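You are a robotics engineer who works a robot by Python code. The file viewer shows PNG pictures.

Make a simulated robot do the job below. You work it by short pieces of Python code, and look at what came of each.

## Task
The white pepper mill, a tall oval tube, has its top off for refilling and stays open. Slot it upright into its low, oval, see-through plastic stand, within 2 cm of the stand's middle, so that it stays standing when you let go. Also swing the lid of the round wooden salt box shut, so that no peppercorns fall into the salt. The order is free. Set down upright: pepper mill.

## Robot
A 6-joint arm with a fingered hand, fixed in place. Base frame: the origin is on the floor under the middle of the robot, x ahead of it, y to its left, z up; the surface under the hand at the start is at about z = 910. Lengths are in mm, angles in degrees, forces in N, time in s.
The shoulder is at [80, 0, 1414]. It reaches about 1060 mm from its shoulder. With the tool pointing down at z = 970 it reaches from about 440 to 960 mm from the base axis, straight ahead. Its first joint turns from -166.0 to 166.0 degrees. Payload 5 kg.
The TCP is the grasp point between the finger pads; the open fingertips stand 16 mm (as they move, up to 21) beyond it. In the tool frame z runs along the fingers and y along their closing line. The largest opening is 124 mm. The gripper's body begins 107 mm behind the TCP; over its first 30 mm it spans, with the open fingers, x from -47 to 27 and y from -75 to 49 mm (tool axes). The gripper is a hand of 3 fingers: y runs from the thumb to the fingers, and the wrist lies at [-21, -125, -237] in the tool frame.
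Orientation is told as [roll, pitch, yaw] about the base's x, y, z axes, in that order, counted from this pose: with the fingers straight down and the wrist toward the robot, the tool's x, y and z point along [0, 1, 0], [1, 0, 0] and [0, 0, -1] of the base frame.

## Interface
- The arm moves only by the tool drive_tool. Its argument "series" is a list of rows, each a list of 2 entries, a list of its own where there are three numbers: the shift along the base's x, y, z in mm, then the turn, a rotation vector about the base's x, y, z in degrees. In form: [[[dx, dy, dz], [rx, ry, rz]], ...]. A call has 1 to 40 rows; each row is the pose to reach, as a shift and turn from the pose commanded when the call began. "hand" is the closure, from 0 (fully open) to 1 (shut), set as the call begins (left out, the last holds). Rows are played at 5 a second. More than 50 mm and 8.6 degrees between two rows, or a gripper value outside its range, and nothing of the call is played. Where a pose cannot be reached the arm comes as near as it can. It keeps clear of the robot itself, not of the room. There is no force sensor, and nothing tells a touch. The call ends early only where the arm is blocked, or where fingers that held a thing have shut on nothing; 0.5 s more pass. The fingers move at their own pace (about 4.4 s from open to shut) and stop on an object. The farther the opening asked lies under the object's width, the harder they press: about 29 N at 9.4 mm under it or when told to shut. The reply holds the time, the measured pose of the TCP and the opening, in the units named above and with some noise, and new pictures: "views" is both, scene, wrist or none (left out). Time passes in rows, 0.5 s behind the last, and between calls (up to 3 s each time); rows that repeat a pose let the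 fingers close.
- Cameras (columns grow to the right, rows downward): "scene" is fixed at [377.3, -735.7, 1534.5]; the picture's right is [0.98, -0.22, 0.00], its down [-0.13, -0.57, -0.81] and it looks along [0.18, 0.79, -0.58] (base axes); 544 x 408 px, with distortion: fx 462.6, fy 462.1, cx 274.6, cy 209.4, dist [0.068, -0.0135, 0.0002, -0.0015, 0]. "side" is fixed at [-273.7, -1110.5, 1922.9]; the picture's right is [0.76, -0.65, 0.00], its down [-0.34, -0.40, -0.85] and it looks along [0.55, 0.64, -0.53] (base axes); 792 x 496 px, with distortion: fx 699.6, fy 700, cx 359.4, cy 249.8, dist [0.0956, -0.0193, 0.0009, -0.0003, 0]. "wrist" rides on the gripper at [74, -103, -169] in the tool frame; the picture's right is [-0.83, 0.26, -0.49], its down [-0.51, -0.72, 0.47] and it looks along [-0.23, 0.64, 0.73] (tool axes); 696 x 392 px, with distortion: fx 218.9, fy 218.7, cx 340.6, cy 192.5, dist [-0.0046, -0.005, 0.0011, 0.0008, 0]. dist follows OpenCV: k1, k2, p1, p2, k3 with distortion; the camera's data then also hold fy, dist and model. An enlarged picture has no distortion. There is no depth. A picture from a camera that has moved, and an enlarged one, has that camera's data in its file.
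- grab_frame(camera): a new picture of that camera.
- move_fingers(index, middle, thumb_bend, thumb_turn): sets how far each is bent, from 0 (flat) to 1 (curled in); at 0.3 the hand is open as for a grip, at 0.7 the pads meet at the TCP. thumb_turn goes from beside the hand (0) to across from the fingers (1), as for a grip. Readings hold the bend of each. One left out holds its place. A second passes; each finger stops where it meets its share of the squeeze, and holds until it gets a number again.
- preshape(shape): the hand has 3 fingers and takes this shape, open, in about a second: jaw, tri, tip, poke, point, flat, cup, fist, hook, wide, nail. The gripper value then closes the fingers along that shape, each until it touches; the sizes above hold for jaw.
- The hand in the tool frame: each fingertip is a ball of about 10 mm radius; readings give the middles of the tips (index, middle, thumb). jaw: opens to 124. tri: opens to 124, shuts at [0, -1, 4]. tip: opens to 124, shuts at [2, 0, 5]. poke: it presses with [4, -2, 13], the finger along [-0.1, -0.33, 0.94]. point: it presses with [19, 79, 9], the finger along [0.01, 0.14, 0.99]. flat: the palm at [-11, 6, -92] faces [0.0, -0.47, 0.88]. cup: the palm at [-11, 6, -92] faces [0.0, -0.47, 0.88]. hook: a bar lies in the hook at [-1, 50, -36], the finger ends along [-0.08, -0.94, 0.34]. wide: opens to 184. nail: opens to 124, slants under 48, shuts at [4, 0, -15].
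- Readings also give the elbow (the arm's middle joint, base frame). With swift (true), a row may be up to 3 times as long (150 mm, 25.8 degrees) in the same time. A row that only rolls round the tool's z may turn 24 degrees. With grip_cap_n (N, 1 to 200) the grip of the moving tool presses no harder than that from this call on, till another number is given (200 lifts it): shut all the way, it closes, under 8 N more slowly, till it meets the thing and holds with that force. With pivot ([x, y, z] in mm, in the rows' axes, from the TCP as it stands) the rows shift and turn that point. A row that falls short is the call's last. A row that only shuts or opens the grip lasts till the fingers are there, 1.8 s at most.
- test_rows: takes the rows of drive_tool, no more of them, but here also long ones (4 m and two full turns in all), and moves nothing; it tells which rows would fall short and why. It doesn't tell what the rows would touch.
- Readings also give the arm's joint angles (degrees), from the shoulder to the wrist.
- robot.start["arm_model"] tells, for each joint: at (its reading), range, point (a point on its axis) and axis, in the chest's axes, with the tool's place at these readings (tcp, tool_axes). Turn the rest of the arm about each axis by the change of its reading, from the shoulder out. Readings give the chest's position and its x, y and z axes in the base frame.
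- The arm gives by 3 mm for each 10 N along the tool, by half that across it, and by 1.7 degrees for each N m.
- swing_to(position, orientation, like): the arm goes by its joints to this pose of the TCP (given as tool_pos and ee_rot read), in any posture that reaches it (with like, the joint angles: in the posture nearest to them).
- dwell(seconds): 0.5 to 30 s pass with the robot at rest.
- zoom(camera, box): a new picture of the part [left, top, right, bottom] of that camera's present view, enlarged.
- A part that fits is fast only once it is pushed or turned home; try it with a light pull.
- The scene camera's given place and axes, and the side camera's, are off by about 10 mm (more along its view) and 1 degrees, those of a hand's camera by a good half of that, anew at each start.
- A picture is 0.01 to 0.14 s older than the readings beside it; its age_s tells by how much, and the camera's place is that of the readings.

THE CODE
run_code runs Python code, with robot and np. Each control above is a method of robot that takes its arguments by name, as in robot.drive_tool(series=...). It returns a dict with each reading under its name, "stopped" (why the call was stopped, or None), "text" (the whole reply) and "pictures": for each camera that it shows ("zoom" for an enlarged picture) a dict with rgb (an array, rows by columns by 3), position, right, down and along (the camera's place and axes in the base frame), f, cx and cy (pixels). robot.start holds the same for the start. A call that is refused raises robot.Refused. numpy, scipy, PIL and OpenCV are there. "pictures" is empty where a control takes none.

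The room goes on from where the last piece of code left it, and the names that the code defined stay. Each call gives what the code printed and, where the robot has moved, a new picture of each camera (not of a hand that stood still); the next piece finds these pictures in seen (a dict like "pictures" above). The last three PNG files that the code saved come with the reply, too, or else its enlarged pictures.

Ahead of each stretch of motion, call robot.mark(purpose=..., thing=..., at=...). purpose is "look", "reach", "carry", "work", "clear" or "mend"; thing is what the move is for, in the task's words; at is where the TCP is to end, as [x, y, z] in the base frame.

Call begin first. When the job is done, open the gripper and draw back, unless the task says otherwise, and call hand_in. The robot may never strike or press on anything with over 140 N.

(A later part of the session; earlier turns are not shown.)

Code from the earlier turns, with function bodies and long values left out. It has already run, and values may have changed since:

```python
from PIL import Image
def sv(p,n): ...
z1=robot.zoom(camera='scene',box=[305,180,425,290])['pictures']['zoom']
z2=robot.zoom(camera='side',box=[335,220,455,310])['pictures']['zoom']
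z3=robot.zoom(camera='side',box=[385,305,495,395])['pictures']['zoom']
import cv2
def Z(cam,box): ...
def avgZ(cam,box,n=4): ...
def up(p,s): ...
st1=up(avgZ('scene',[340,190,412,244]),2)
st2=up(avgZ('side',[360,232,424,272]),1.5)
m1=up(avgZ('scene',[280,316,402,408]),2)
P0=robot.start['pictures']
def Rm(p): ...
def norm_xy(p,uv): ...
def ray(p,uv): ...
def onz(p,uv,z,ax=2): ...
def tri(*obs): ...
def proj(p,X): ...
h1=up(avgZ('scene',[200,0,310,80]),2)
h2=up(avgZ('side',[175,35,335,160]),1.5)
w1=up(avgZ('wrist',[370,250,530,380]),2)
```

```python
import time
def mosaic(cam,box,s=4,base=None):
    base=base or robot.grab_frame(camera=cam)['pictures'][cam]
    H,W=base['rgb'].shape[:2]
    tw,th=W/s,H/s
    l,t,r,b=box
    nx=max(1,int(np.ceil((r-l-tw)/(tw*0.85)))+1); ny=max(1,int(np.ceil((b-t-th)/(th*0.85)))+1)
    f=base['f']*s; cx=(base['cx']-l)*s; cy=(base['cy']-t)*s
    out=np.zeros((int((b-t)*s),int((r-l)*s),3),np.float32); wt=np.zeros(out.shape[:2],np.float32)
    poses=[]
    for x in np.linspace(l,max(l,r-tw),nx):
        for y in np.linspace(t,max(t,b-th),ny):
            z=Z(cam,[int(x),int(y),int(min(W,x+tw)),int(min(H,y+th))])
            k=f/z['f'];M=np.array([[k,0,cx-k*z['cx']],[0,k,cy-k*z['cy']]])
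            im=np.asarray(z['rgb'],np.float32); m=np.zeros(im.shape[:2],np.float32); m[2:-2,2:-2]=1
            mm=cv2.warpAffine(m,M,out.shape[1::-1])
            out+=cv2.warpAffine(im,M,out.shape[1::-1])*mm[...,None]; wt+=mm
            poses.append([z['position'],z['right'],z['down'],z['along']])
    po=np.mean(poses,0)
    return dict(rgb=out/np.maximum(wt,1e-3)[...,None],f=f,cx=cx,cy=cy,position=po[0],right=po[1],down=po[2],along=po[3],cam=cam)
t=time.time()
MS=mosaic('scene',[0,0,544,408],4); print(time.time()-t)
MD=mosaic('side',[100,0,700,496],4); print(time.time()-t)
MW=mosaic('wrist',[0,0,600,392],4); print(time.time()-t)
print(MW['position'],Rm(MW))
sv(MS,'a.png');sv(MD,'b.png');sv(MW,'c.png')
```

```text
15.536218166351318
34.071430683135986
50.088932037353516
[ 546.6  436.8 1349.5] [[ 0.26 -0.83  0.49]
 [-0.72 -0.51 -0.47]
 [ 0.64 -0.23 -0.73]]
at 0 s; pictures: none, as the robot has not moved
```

View /workdir/runs/start0/a.png

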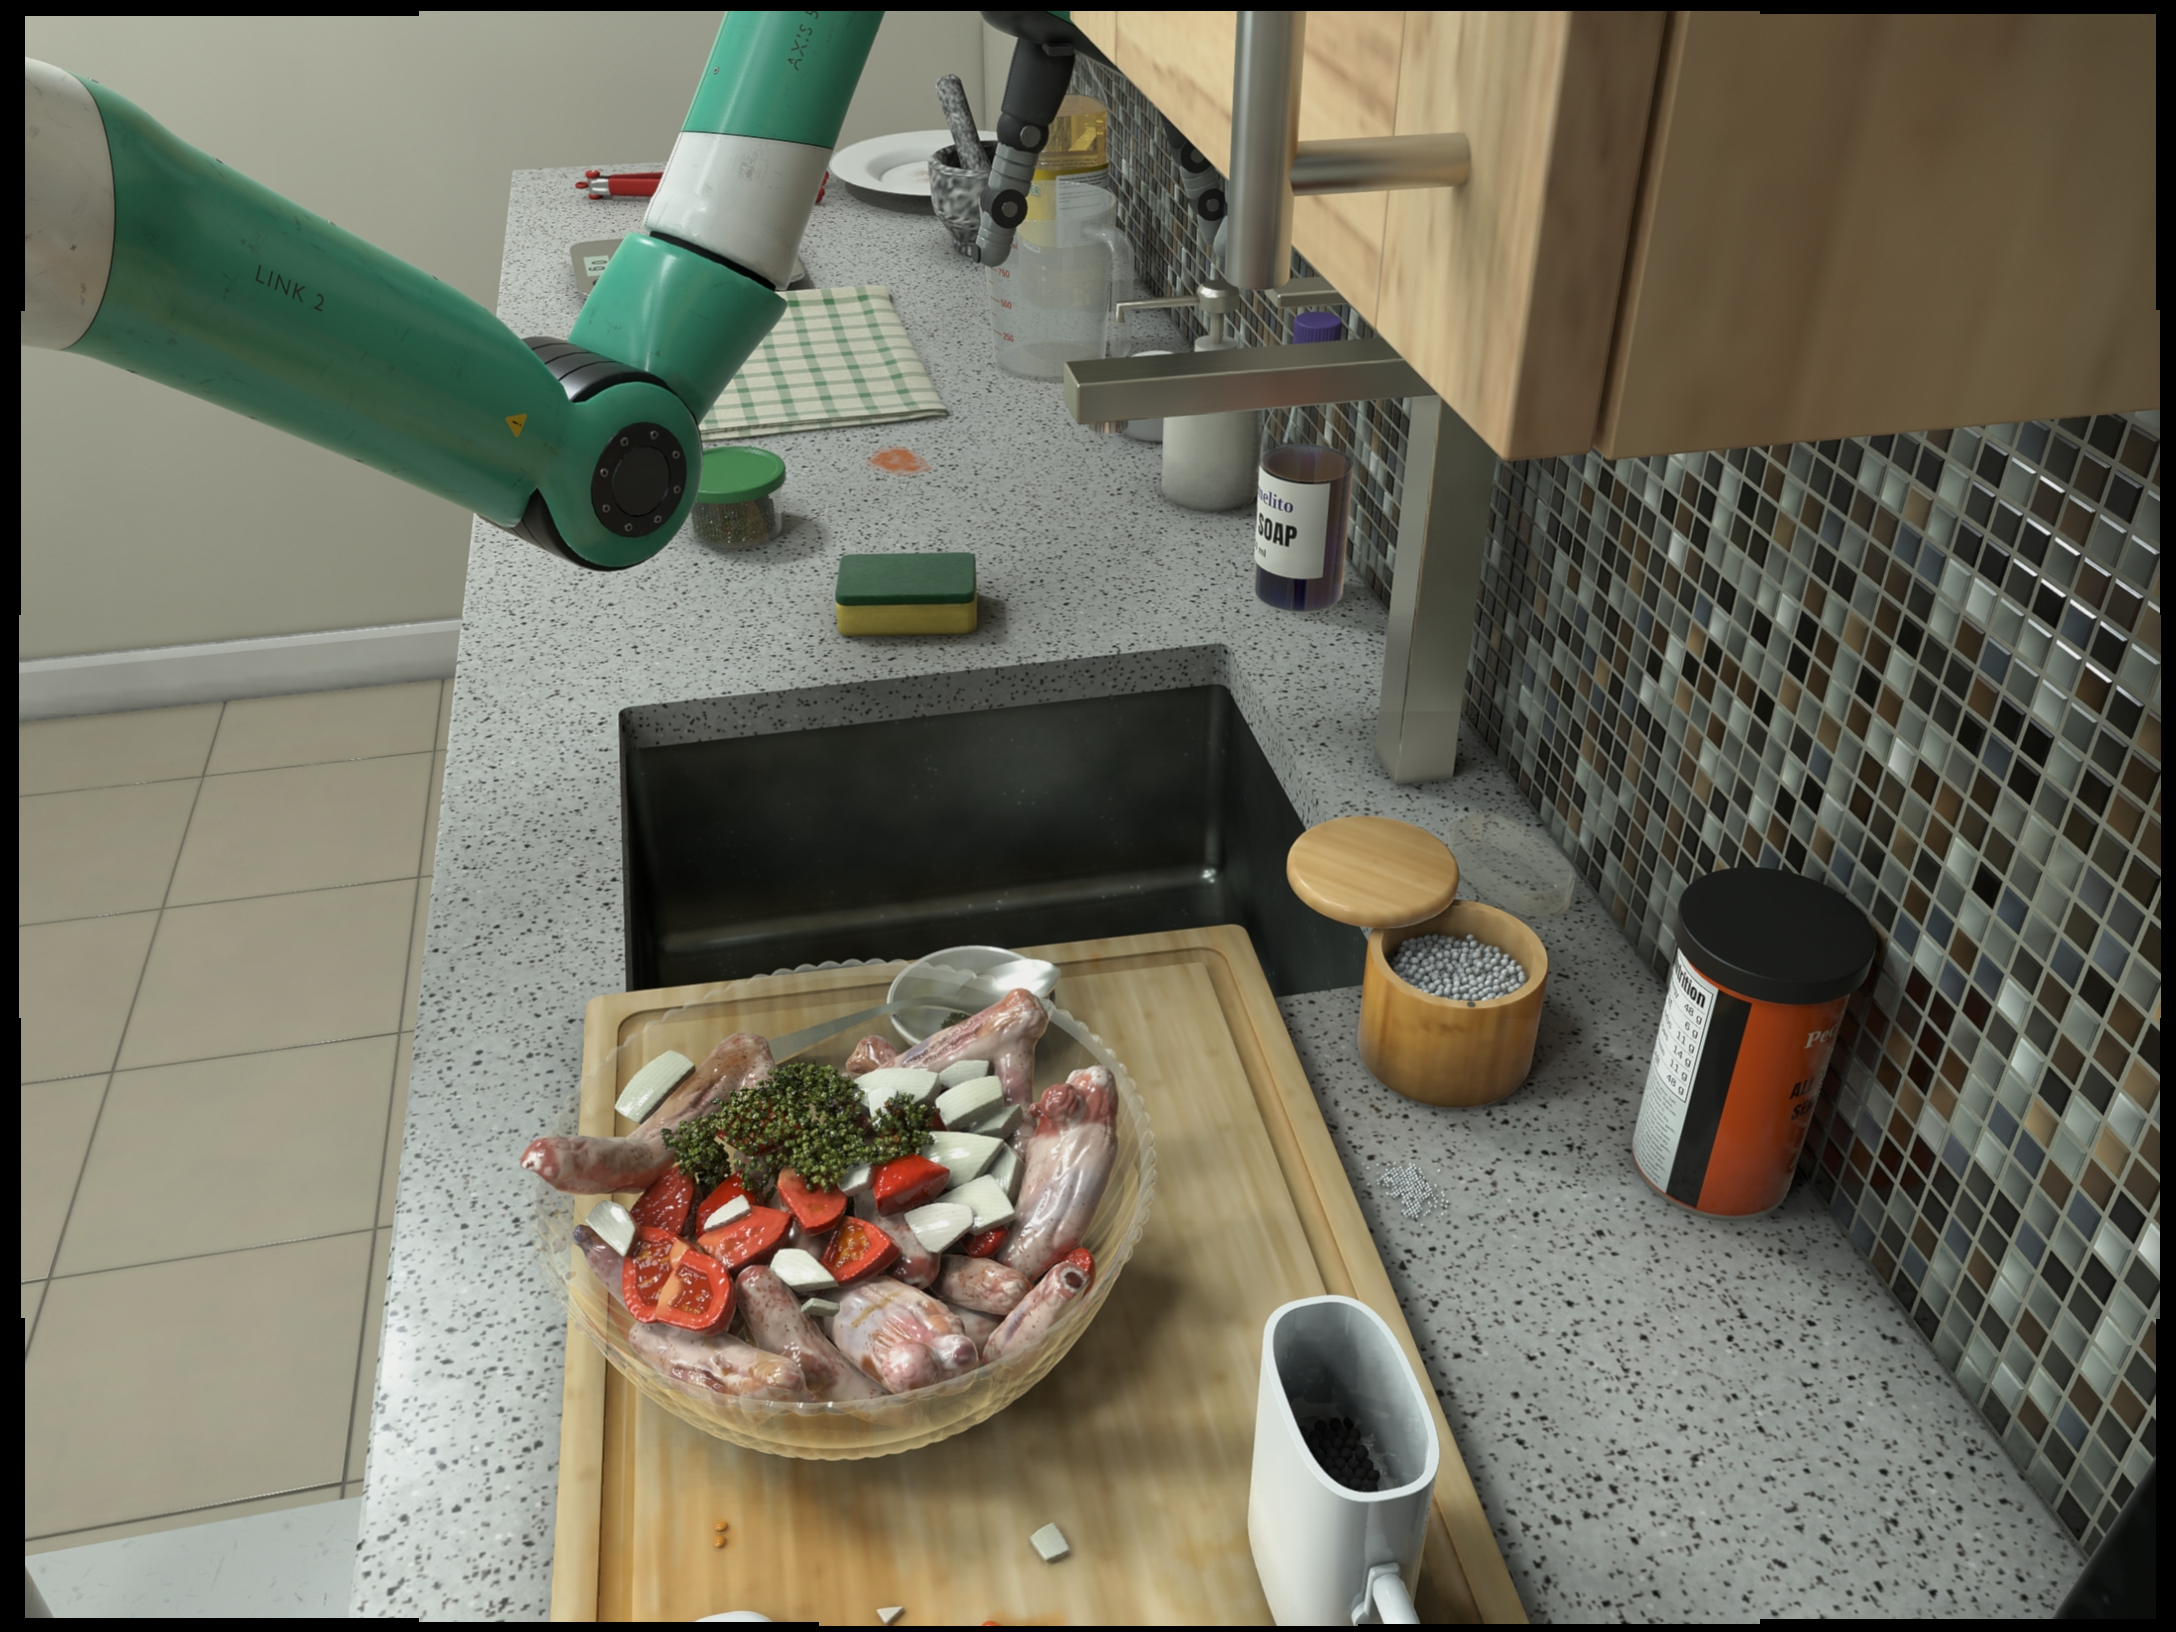

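View /workdir/runs/start0/b.png

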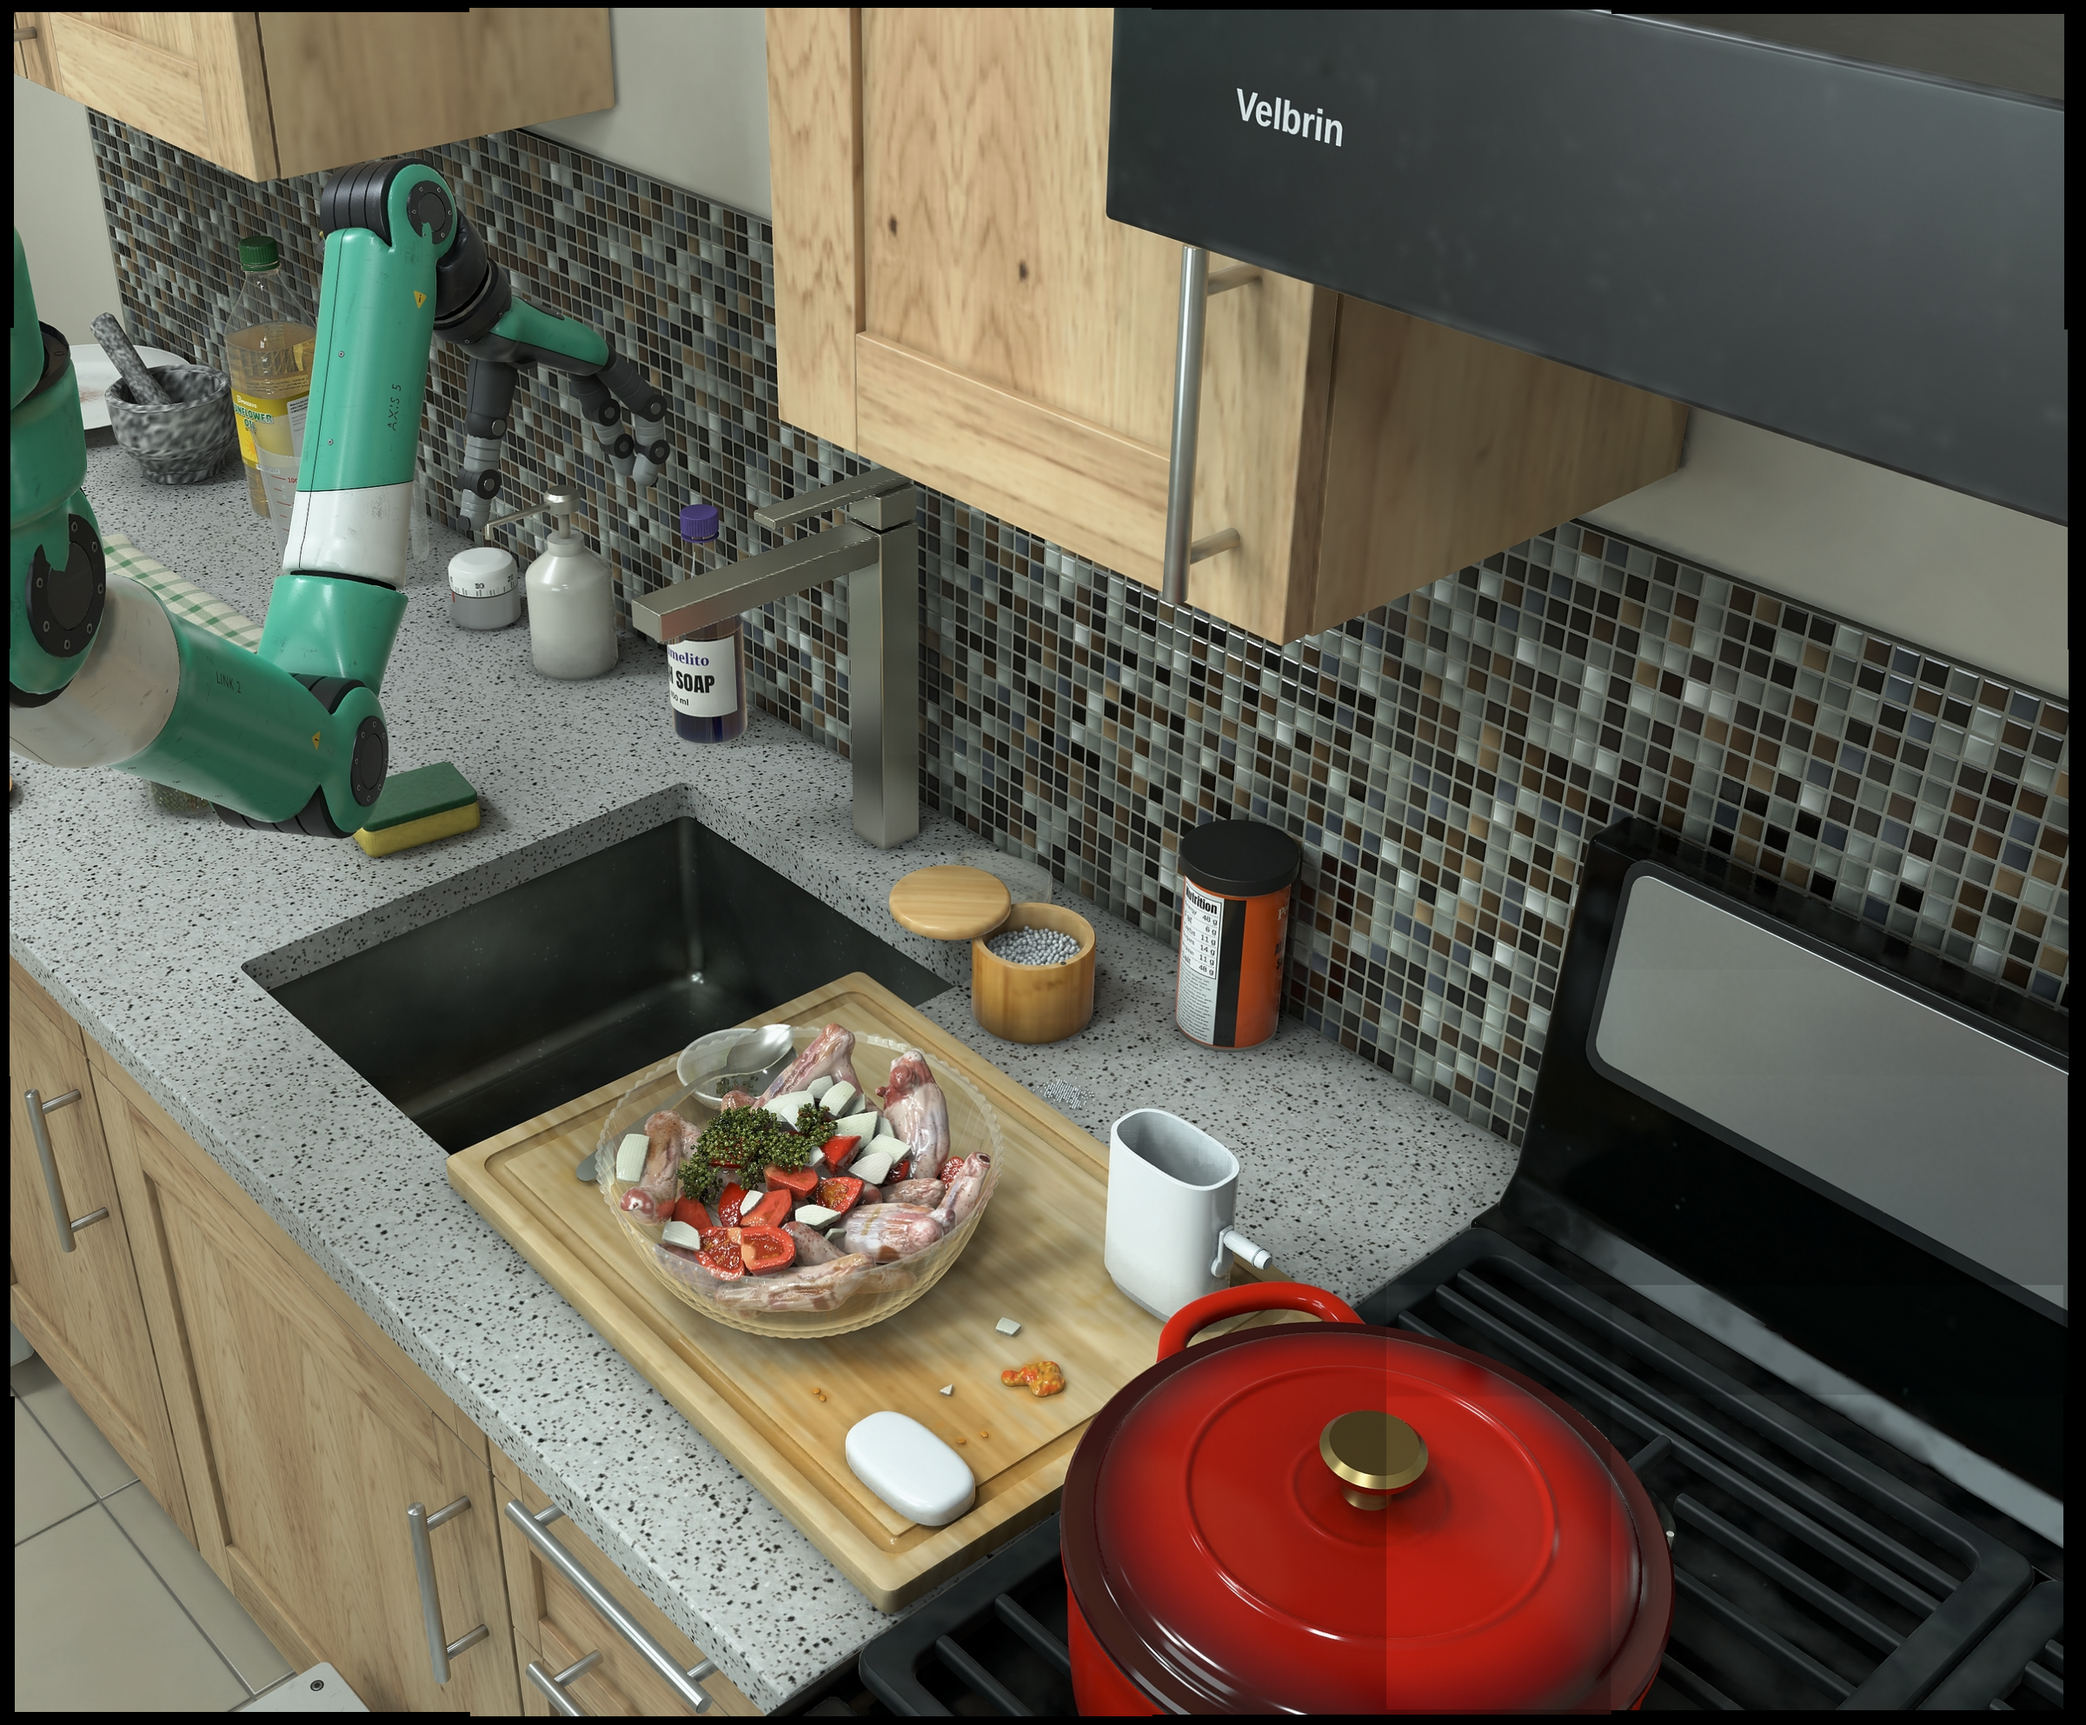

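View /workdir/runs/start0/c.png

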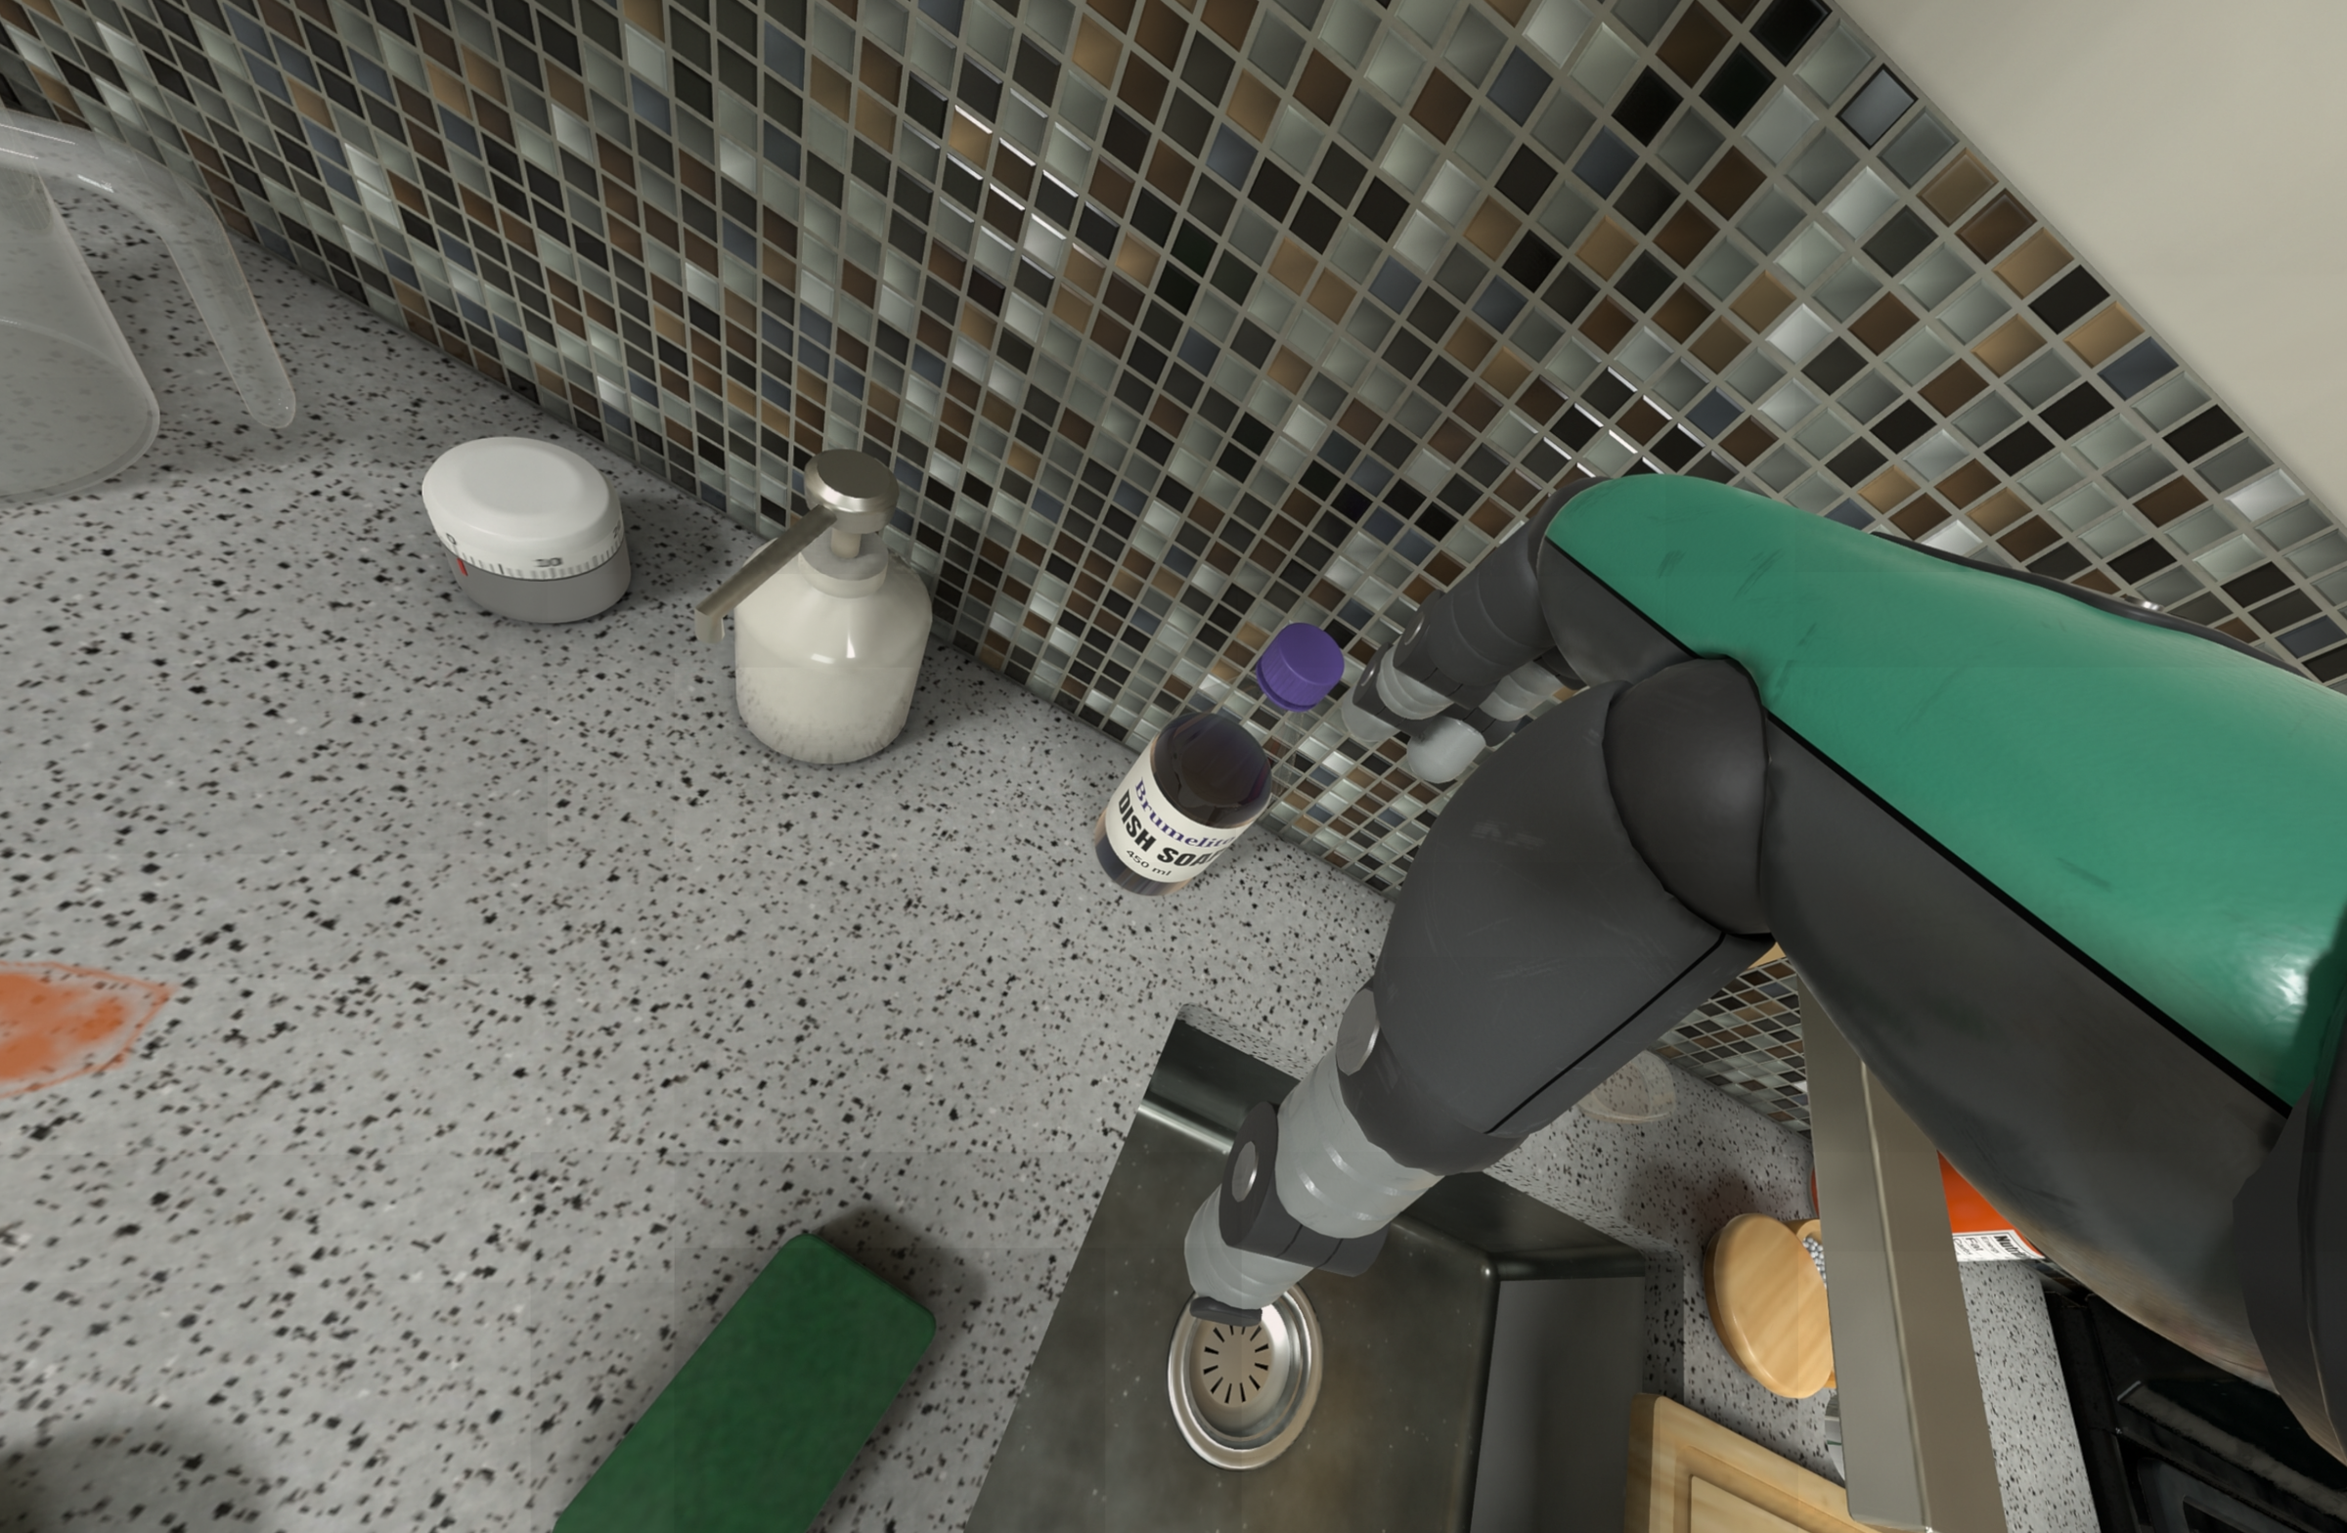

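```python
from scipy.spatial.transform import Rotation as Rot
from scipy.optimize import least_squares
def rect(p,ax,val,r0,r1,res=1.0):
    # plane axis ax=val; image cols along first other axis, rows along second
    o=[i for i in range(3) if i!=ax]
    a,b=np.meshgrid(np.arange(r0[0],r0[1],res),np.arange(r1[0],r1[1],res))
    X=np.zeros(a.shape+(3,));X[...,ax]=val;X[...,o[0]]=a;X[...,o[1]]=b
    uv=proj(p,X.reshape(-1,3)); dep=(X.reshape(-1,3)-p['position'])@np.array(p['along']); uv[dep<20]=-100
    uv=uv.reshape(a.shape+(2,)).astype(np.float32)
    return cv2.remap(np.asarray(p['rgb'],np.float32),uv[...,0],uv[...,1],cv2.INTER_LINEAR),X
def gray(im): return cv2.cvtColor(np.clip(im,0,255).astype(np.uint8),cv2.COLOR_RGB2GRAY)
sift=cv2.SIFT_create(nfeatures=20000,contrastThreshold=0.02)
def match(pa,pb,ax,val,r0,r1,res=0.7,maxd=100,thr=1.5):
    A,X=rect(pa,ax,val,r0,r1,res);B,_=rect(pb,ax,val,r0,r1,res)
    ka,da=sift.detectAndCompute(gray(A),None);kb,db=sift.detectAndCompute(gray(B),None)
    ms=cv2.BFMatcher().knnMatch(da,db,k=3)
    a=[];b=[]
    for m in ms:
        for mm in m[:2]:
            if mm.distance<0.85*m[2].distance:
                qa=np.array(ka[mm.queryIdx].pt);qb=np.array(kb[mm.trainIdx].pt)
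                if np.linalg.norm(qa-qb)*res<maxd: a.append(qa);b.append(qb)
    a=np.array(a);b=np.array(b)
    H,inl=cv2.findHomography(a,b,cv2.RANSAC,thr/res,maxIters=20000);inl=inl.ravel()>0
    o=[i for i in range(3) if i!=ax]
    def to3(q):
        Y=np.zeros((len(q),3));Y[:,ax]=val;Y[:,o[0]]=r0[0]+q[:,0]*res;Y[:,o[1]]=r1[0]+q[:,1]*res;return Y
    Ya,Yb=to3(a[inl]),to3(b[inl])
    print(len(a),inl.sum(),'shift',(Yb-Ya).mean(0),'range',Ya.min(0),Ya.max(0))
    return proj(pa,Ya),proj(pb,Yb)
print(onz(MS,[(1470,725),(2080,1550)],910),onz(MW,np.array([(260,250),(1410,912)])*2400/2380,910),onz(MD,np.array([(930,810),(1525,1152)])*8/7,910))
cm={}
cm['S','D',2]=match(MS,MD,2,910,(180,860),(-500,750))
cm['S','W',2]=match(MS,MW,2,910,(180,860),(-500,750))
cm['D','W',2]=match(MD,MW,2,910,(180,860),(-500,750))
cm['S','D',0]=match(MS,MD,0,825,(-500,700),(900,1380),res=1.2)
cm['D','W',0]=match(MD,MW,0,825,(-100,900),(900,1380),res=1.2)
```

```text
[[ 821.35  184.33  910.  ]
 [ 827.1  -414.49  910.  ]] [[848.95 890.57 910.  ]
 [849.62 224.   910.  ]] [[ 866.13  188.85  910.  ]
 [ 870.68 -405.54  910.  ]]
4955 4559 shift [35.74 20.79  0.  ] range [ 191.54 -431.38  910.  ] [816.55 685.33 910.  ]
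1151 1052 shift [26.98  7.68  0.  ] range [ 442.63 -416.71  910.  ] [821.17 722.17 910.  ]
1838 1706 shift [-13.09 -22.11   0.  ] range [ 512.43 -432.43  910.  ] [857.92 743.26 910.  ]
657 542 shift [  0.   -17.54  34.07] range [ 825.   -415.23  908.57] [ 825.    379.44 1212.56]
333 231 shift [ 0.   24.85 -9.94] range [825.   -73.27 958.74] [ 825.    887.25 1352.16]
at 0 s; pictures: none, as the robot has not moved
```

```python
R0=np.array([[0,1,0],[1,0,0],[0,0,-1]],float).T  # columns = tool axes at zero orientation
def Rtool(e): return Rot.from_euler('xyz',e,degrees=True).as_matrix()@R0
def eul(R): return Rot.from_matrix(R@R0.T).as_euler('xyz',degrees=True)
s=robot.start
rd=[robot.grab_frame(camera='wrist') for _ in range(6)]
print([ (r.get('tool_pos'),r.get('ee_rot')) for r in rd]); print(rd[0].keys())
print([r['pictures']['wrist']['position'] for r in rd])
T0=np.array(s['tool_pos']);RT0=np.array(s['arm_model']['tool_axes']).T
tips0=T0+np.array(s['fingertips'])@RT0.T
def corr(p,d):
    # correction in camera frame: d[:3] shift (mm), d[3:] rotvec (deg)
    q=dict(p);R=Rm(p); U,_,Vt=np.linalg.svd(R);R=U@Vt
    q['position']=np.array(p['position'])+d[:3]@R
    R2=Rot.from_rotvec(np.radians(d[3:6])).as_matrix().T@R
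    q['right'],q['down'],q['along']=R2;return q
views={'S':(MS,'scene'),'D':(MD,'side'),'W':(MW,'wrist')}
known=[(h1,'scene',(476,598),tips0[2],2.0),(h2,'side',(477,672),tips0[2],2.0),(h2,'side',(773,597),tips0[1],2.0),(h2,'side',(737,580),tips0[0],2.5),
       (MW,'wrist',np.array((1459,763))*2400/2380,tips0[1],2.0),(MW,'wrist',np.array((1254,1274))*2400/2380,tips0[2],2.0),(MW,'wrist',np.array((1391,722))*2400/2380,tips0[0],2.5)]
rng=np.random.default_rng(0)
def sub(m,n=120):
    i=rng.choice(len(m[0]),min(n,len(m[0])),replace=False);return m[0][i],m[1][i]
cms={k:sub(v) for k,v in cm.items()}
def onplane(p,uv,n,d):
    r=ray(p,uv);o=p['position'];return o+r*((d-o@n)/(r@n))[:,None]
def unpack(x): return {'scene':x[0:6],'side':x[6:12],'wrist':x[12:18]}
def res(x,verbose=False):
    D=unpack(x);r=[]
    r+=list(D['scene']/[7,7,12,.7,.7,.7]);r+=list(D['side']/[7,7,12,.7,.7,.7]);r+=list(D['wrist']/[4,4,6,.4,.4,.4])
    r+=[(x[18]-910)/4,x[20]/2]
    V={k:corr(p,D[c]) for k,(p,c) in views.items()}
    for (a,b,ax),(ua,ub) in cms.items():
        n,d=(np.array([0,0,1.]),x[18]) if ax==2 else (np.array([np.cos(np.radians(x[20])),np.sin(np.radians(x[20])),0]),x[19])
        e=proj(V[b],onplane(V[a],ua,n,d))-ub
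        if verbose: print(a,b,ax,np.sqrt((e**2).mean()))
        r+=list(e.ravel()/(0.7 if ax==2 else 1.5))
    for p,c,uv,X,sg in known:
        q=corr(p,D[c]);e=(proj(q,X)[0]-uv)/q['f']*((X-q['position'])@q['along'])
        if verbose: print(c,e)
        r+=list(e/sg)
    return np.array(r)
x0=np.r_[np.zeros(18),910,845,0]
sol=least_squares(res,x0,loss='soft_l1',f_scale=2);res(sol.x,True);print(sol.x)
print(np.sqrt(np.diag(np.linalg.inv(sol.jac.T@sol.jac))))
CAL=unpack(sol.x);ZC=sol.x[18]
```

```text
[(None, None), (None, None), (None, None), (None, None), (None, None), (None, None)]
dict_keys(['stopped', 'text', 'taken', 'pictures'])
[array([ 546.6,  436.8, 1349.5]), array([ 546.6,  436.8, 1349.5]), array([ 546.6,  436.8, 1349.5]), array([ 546.6,  436.8, 1349.5]), array([ 546.6,  436.8, 1349.5]), array([ 546.6,  436.8, 1349.5])]
S D 2 0.21867338511847503
S W 2 0.5463826597627791
D W 2 0.4169066297219769
S D 0 0.45791944363142717
D W 0 1.115806159232747
scene [-0.97 -1.44]
side [ 0.15 -0.53]
side [-0.56  2.38]
side [0.74 1.2 ]
wrist [-0.75  0.57]
wrist [ 1.53 -1.58]
wrist [ 0.84 -0.18]
[ 12.96   2.81   0.67   0.37   0.56   0.02  -3.7    3.81   4.79  -0.32   0.19   0.45   2.57   1.63   0.41   0.01   0.04   0.12 909.89 850.49  -0.15]
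[3.57 1.91 5.17 0.01 0.15 0.1  5.43 1.63 8.49 0.01 0.15 0.1  1.08 1.08 1.4  0.09 0.09 0.13 1.65 1.73 0.18]
at 0 s; pictures: none, as the robot has not moved
```

```python
def S(p): return corr(p,CAL['scene'])
def D(p): return corr(p,CAL['side'])
def W(p): return corr(p,CAL['wrist'])
kd=8/7;kw=2400/2380
def t2(n,a,b): print(n,*tri((S(MS),a),(D(MD),np.array(b)*kd)))
print('speck',*tri((S(st1),(405,186)),(D(st2),(207,251))))
print('faucet corner',*tri((S(st1),(355,65)),(D(st2),(78,150))))
print('faucet base',onz(S(MS),[(1398,784),(1378,752),(1452,776)],910))
print('magnet',*tri((S(z1),(284,265)),(D(z2),(456,315))))
print('lid',*tri((S(z1),(192,137)),(D(z2),(276,212))))
print('mill top',*tri((S(m1),(520,308)),(D(z3),(386,143))))
t2('cab corner',(1503,460),(1293,649))
t2('handle bottom',(1256,283),(1184,602))
t2('spout tip top near',(1080,386),(665,618))
t2('spout tip bot near',(1080,425),(666,646))
t2('spout tip top far',(1065,364),(637,603))
t2('lever tip',(1279,296),(775,523))
t2('soap cap',(1317,320),(704,514))
t2('canister top',(1779,920),(1249,854))
t2('onion',(1050,1540),(1015,1333))
t2('board corner',(1240,926),(862,979))
t2('board corner2',(590,1000),(452,1167))
t2('bone',(1075,1277),(988,1165))
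t2('bone2',(1025,1000),(842,1038))
t2('bone3',(535,1160),(636,1213))
t2('sponge',(905,577),(420,802))
t2('elbow disc',(641,481),(372,768))
print('cab far',onz(D(MD),np.array([(785,422),(1293,649),(1695,470),(262,182),(620,105)])*kd,1372))
for z in (1400,1450,1500,1550,1600,1650): print('hood',onz(D(MD),np.array([(1117,217),(2080,527)])*kd,z).ravel())
for z in (1000,1050,1080,1100): print('pot',onz(D(MD),np.array([(1383,1455),(1270,1295),(1070,1520)])*kd,z).ravel())
A,_=rect(S(MS),2,910,(180,870),(-550,350),0.8);B,_=rect(D(MD),2,910,(180,870),(-750,350),0.8)
Image.fromarray(A[::-1].astype(np.uint8)).save('a.png');Image.fromarray(B[::-1].astype(np.uint8)).save('b.png')
```

```text
speck [809.85  98.   910.56] [0.1, 0.1]
faucet corner [815.72 133.32 909.57] [0.2, 0.2]
faucet base [[780.17 132.94 910.  ]
 [780.69 169.76 910.  ]
 [815.62 134.18 910.  ]]
magnet [ 707.98 -138.98  974.12] [0.1, 0.1]
lid [695.34 -37.46 982.86] [0.3, 0.3]
mill top [ 559.02 -381.14 1036.25] [0.6, 0.6]
cab corner [ 532.53 -449.7  1394.44] [0.3, 0.3]
handle bottom [ 495.51 -413.08 1417.45] [0.3, 0.3]
spout tip top near [ 582.85  135.27 1178.61] [0.4, 0.4]
spout tip bot near [ 583.05  136.45 1157.07] [0.2, 0.2]
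spout tip top far [ 581.76  166.21 1178.83] [0.5, 0.5]
lever tip [ 689.88  148.24 1212.64] [0.2, 0.2]
soap cap [ 794.53  377.52 1112.69] [0.6, 0.6]
canister top [ 811.75 -200.5  1052.44] [0.2, 0.2]
onion [ 465.87 -343.15  932.71] [0.1, 0.1]
board corner [640.75   2.27 923.71] [0.1, 0.1]
board corner2 [303.53   7.18 930.13] [0.0, 0.0]
bone [ 485.25 -297.61 1019.14] [0.2, 0.2]
bone2 [ 495.4  -153.08 1026.88] [0.4, 0.4]
bone3 [ 297.96 -211.68 1033.81] [0.4, 0.4]
sponge [516.89 390.35 948.48] [1.0, 1.0]
elbow disc [ 360.36  152.83 1139.31] [0.6, 0.6]
cab far [[ 566.68  -25.29 1372.  ]
 [ 567.84 -421.01 1372.  ]
 [ 904.81 -423.62 1372.  ]
 [ 572.77  619.85 1372.  ]
 [ 903.4   616.79 1372.  ]]
hood [ 929.1    60.27 1400.    926.42 -630.82 1400.  ]
hood [ 812.66  -52.54 1450.    810.24 -676.82 1450.  ]
hood [ 696.22 -165.36 1500.    694.07 -722.81 1500.  ]
hood [ 579.79 -278.17 1550.    577.89 -768.81 1550.  ]
hood [ 463.35 -390.99 1600.    461.71 -814.8  1600.  ]
hood [ 346.91 -503.8  1650.    345.53 -860.8  1650.  ]
pot [ 494.41 -585.   1000.    541.5  -466.2  1000.    343.95 -511.1  1000.  ]
pot [ 452.45 -613.44 1050.    496.98 -501.11 1050.    310.2  -543.56 1050.  ]
pot [ 427.28 -630.5  1080.    470.27 -522.05 1080.    289.95 -563.04 1080.  ]
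pot [ 410.5  -641.87 1100.    452.46 -536.02 1100.    276.45 -576.02 1100.  ]
at 0 s; pictures: a.png, b.png
```

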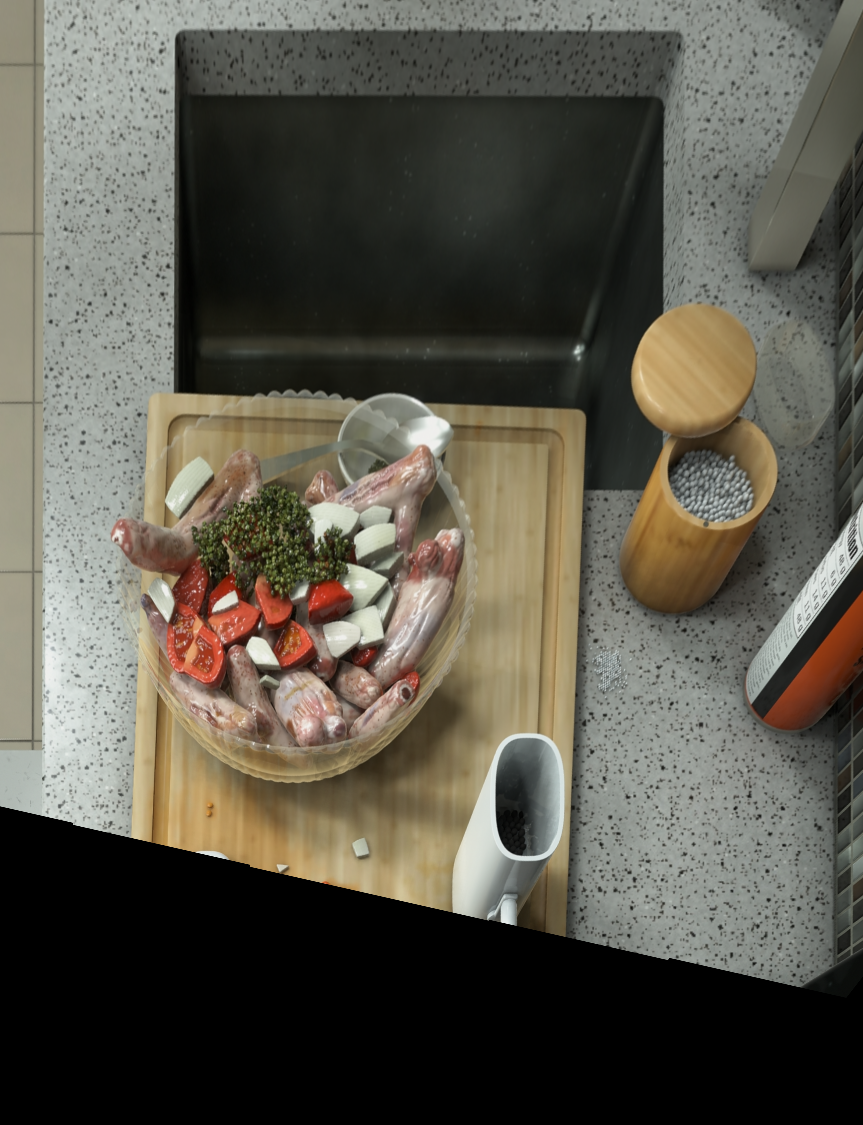

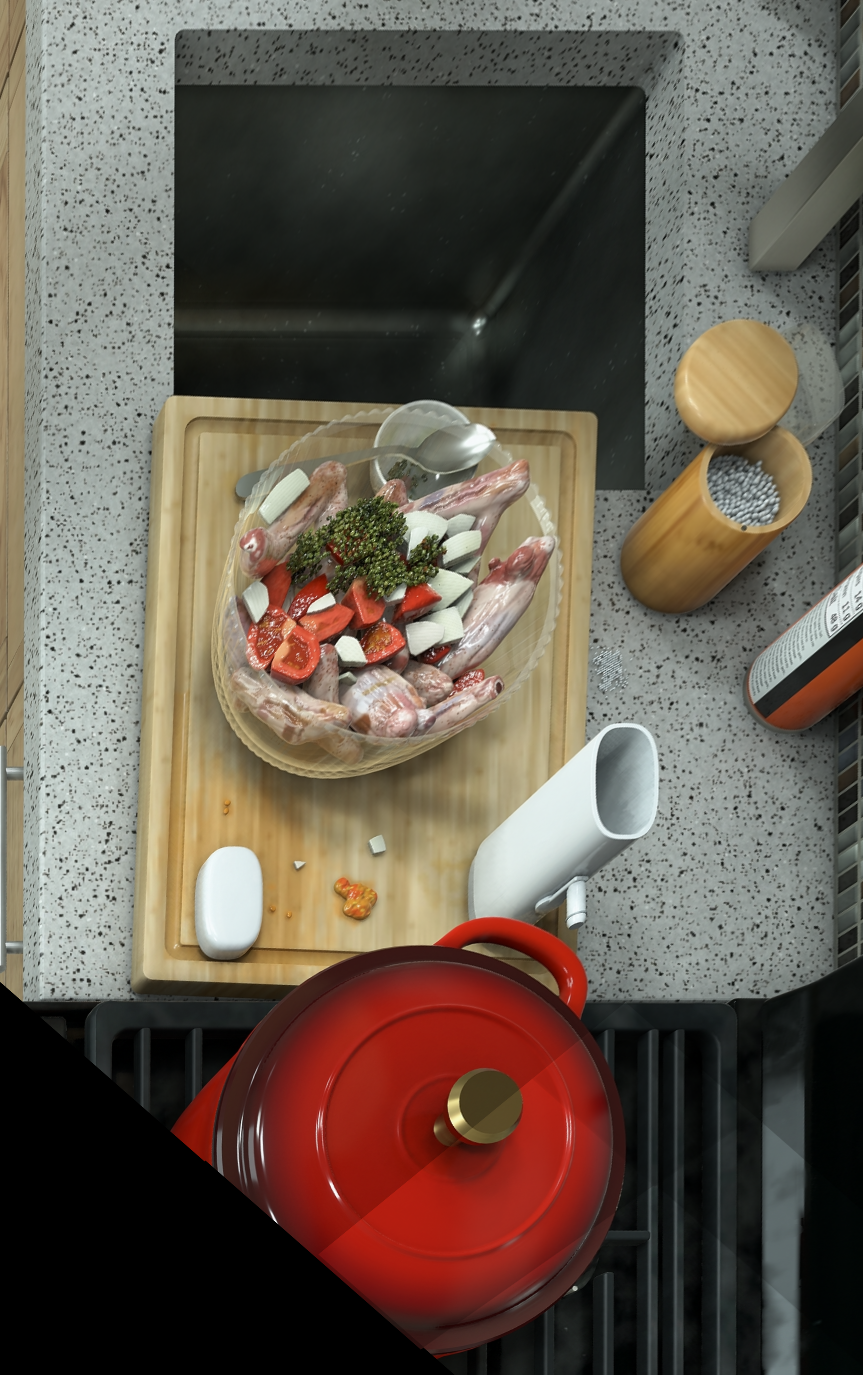

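```python
def top(p,z,xr,yr,res=0.2,grid=10,gain=None):
    A,_=rect(p,2,z,xr,yr,res);A=A[::-1].copy()
    if gain: A=(A-gain[0])*gain[1]+128
    A=np.ascontiguousarray(np.clip(A,0,255).astype(np.uint8));H=A.shape[0]
    for x in range(int(np.ceil(xr[0]/grid))*grid,int(xr[1]),grid):
        u=int(round((x-xr[0])/res));cv2.putText(A,str(x),(u-12,10),0,0.35,(255,0,0),1)
        for y in range(int(np.ceil(yr[0]/grid))*grid,int(yr[1]),grid):
            v=H-1-int(round((y-yr[0])/res));cv2.circle(A,(u,v),1,(255,0,0),-1)
    for y in range(int(np.ceil(yr[0]/grid))*grid,int(yr[1]),grid):
        v=H-1-int(round((y-yr[0])/res));cv2.putText(A,str(y),(0,v+4),0,0.35,(255,0,0),1)
    return A
Image.fromarray(np.hstack([top(S(m1),1036,(510,610),(-450,-320)),top(D(z3),1036,(510,610),(-450,-320))])).save('a.png')
Image.fromarray(np.hstack([top(S(st1),910,(760,860),(-25,105),gain=(115,3)),top(S(st1),930,(760,860),(-25,105),gain=(115,3)),top(D(st2),930,(760,860),(-25,105),gain=(115,3))])).save('b.png')
sb1=up(avgZ('scene',[312,198,396,281]),2); sb2=up(avgZ('side',[348,243,424,305]),1.5)
Image.fromarray(np.hstack([top(S(sb1),974,(640,780),(-160,30),.25),top(D(sb2),974,(640,780),(-160,30),.25)])).save('c.png')
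```

```text
at 0 s; pictures: a.png, b.png, c.png
```

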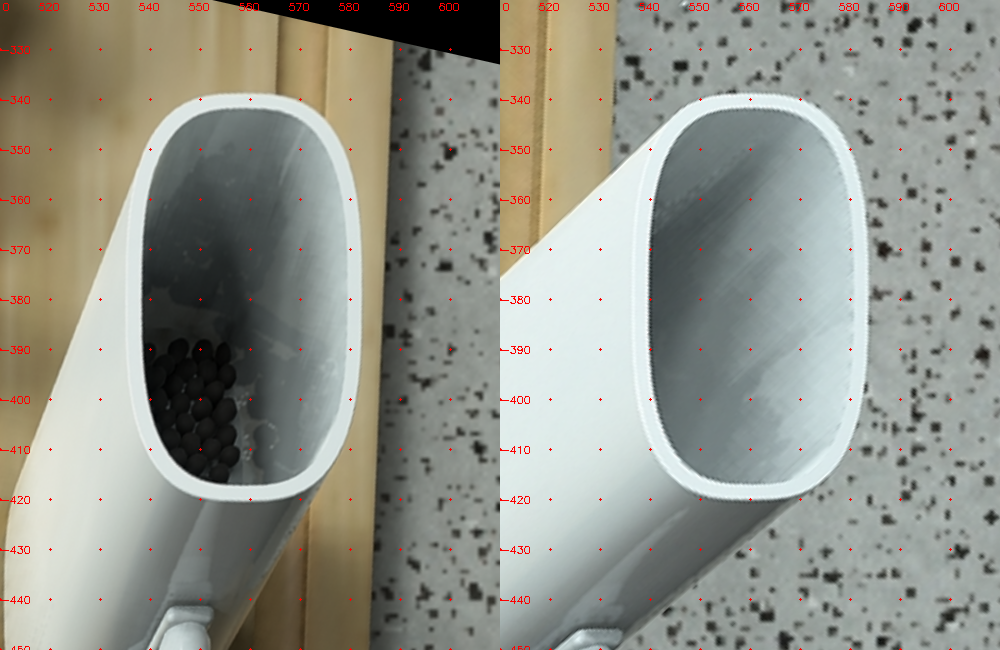

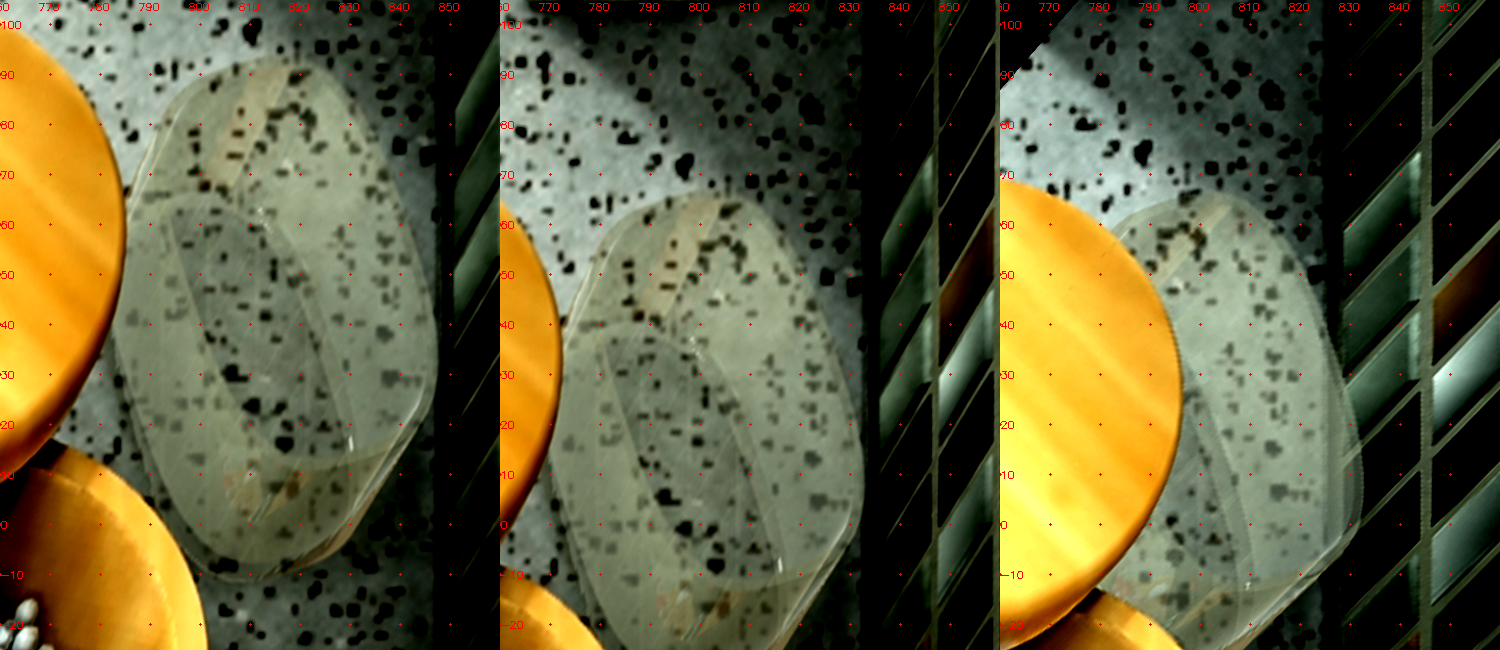

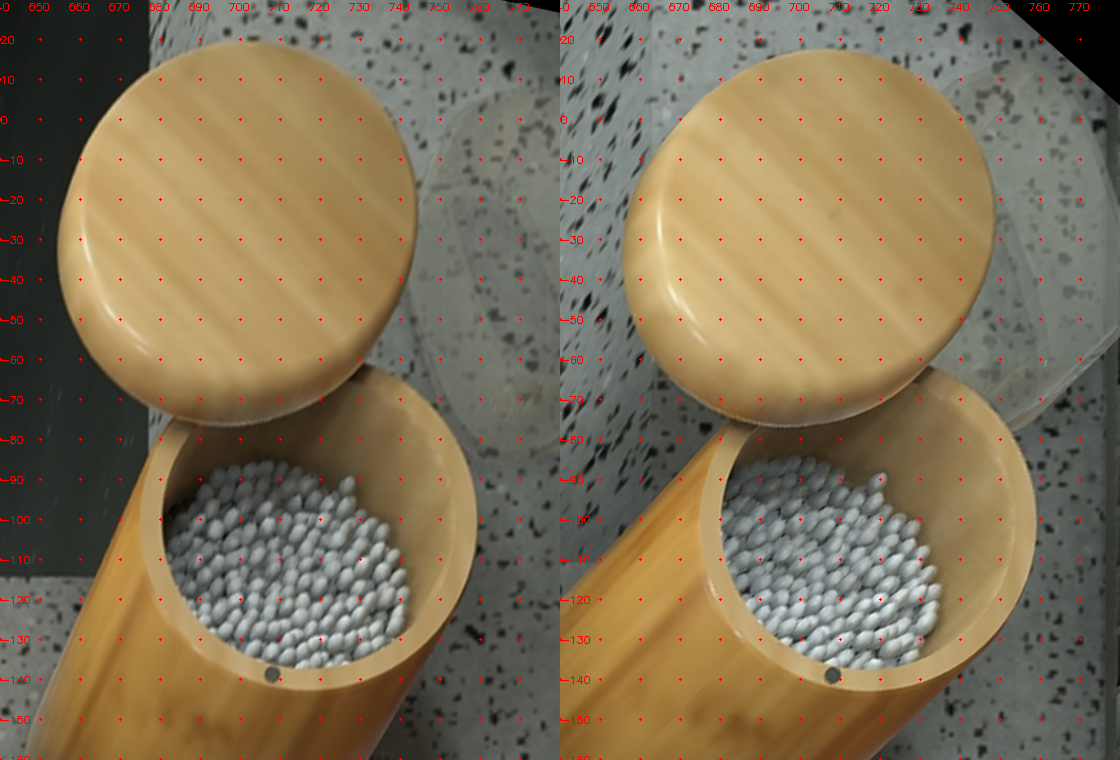

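```python
mf=up(avgZ('side',[408,345,472,385],6),1.5)
def enh(p,c=128,g=1.5):
    q=dict(p);q['rgb']=np.clip((np.asarray(p['rgb'],float)-c)*g+128,0,255);return q
sv(mf,'a.png')
st1=up(avgZ('scene',[352,198,402,235],10),2.4)
sv(enh(st1,115,3.5),'b.png')
ws=up(avgZ('wrist',[390,260,450,294],8),2)
sv(enh(ws,110,2.5),'c.png')
```

```text
at 0 s; pictures: a.png, b.png, c.png
```

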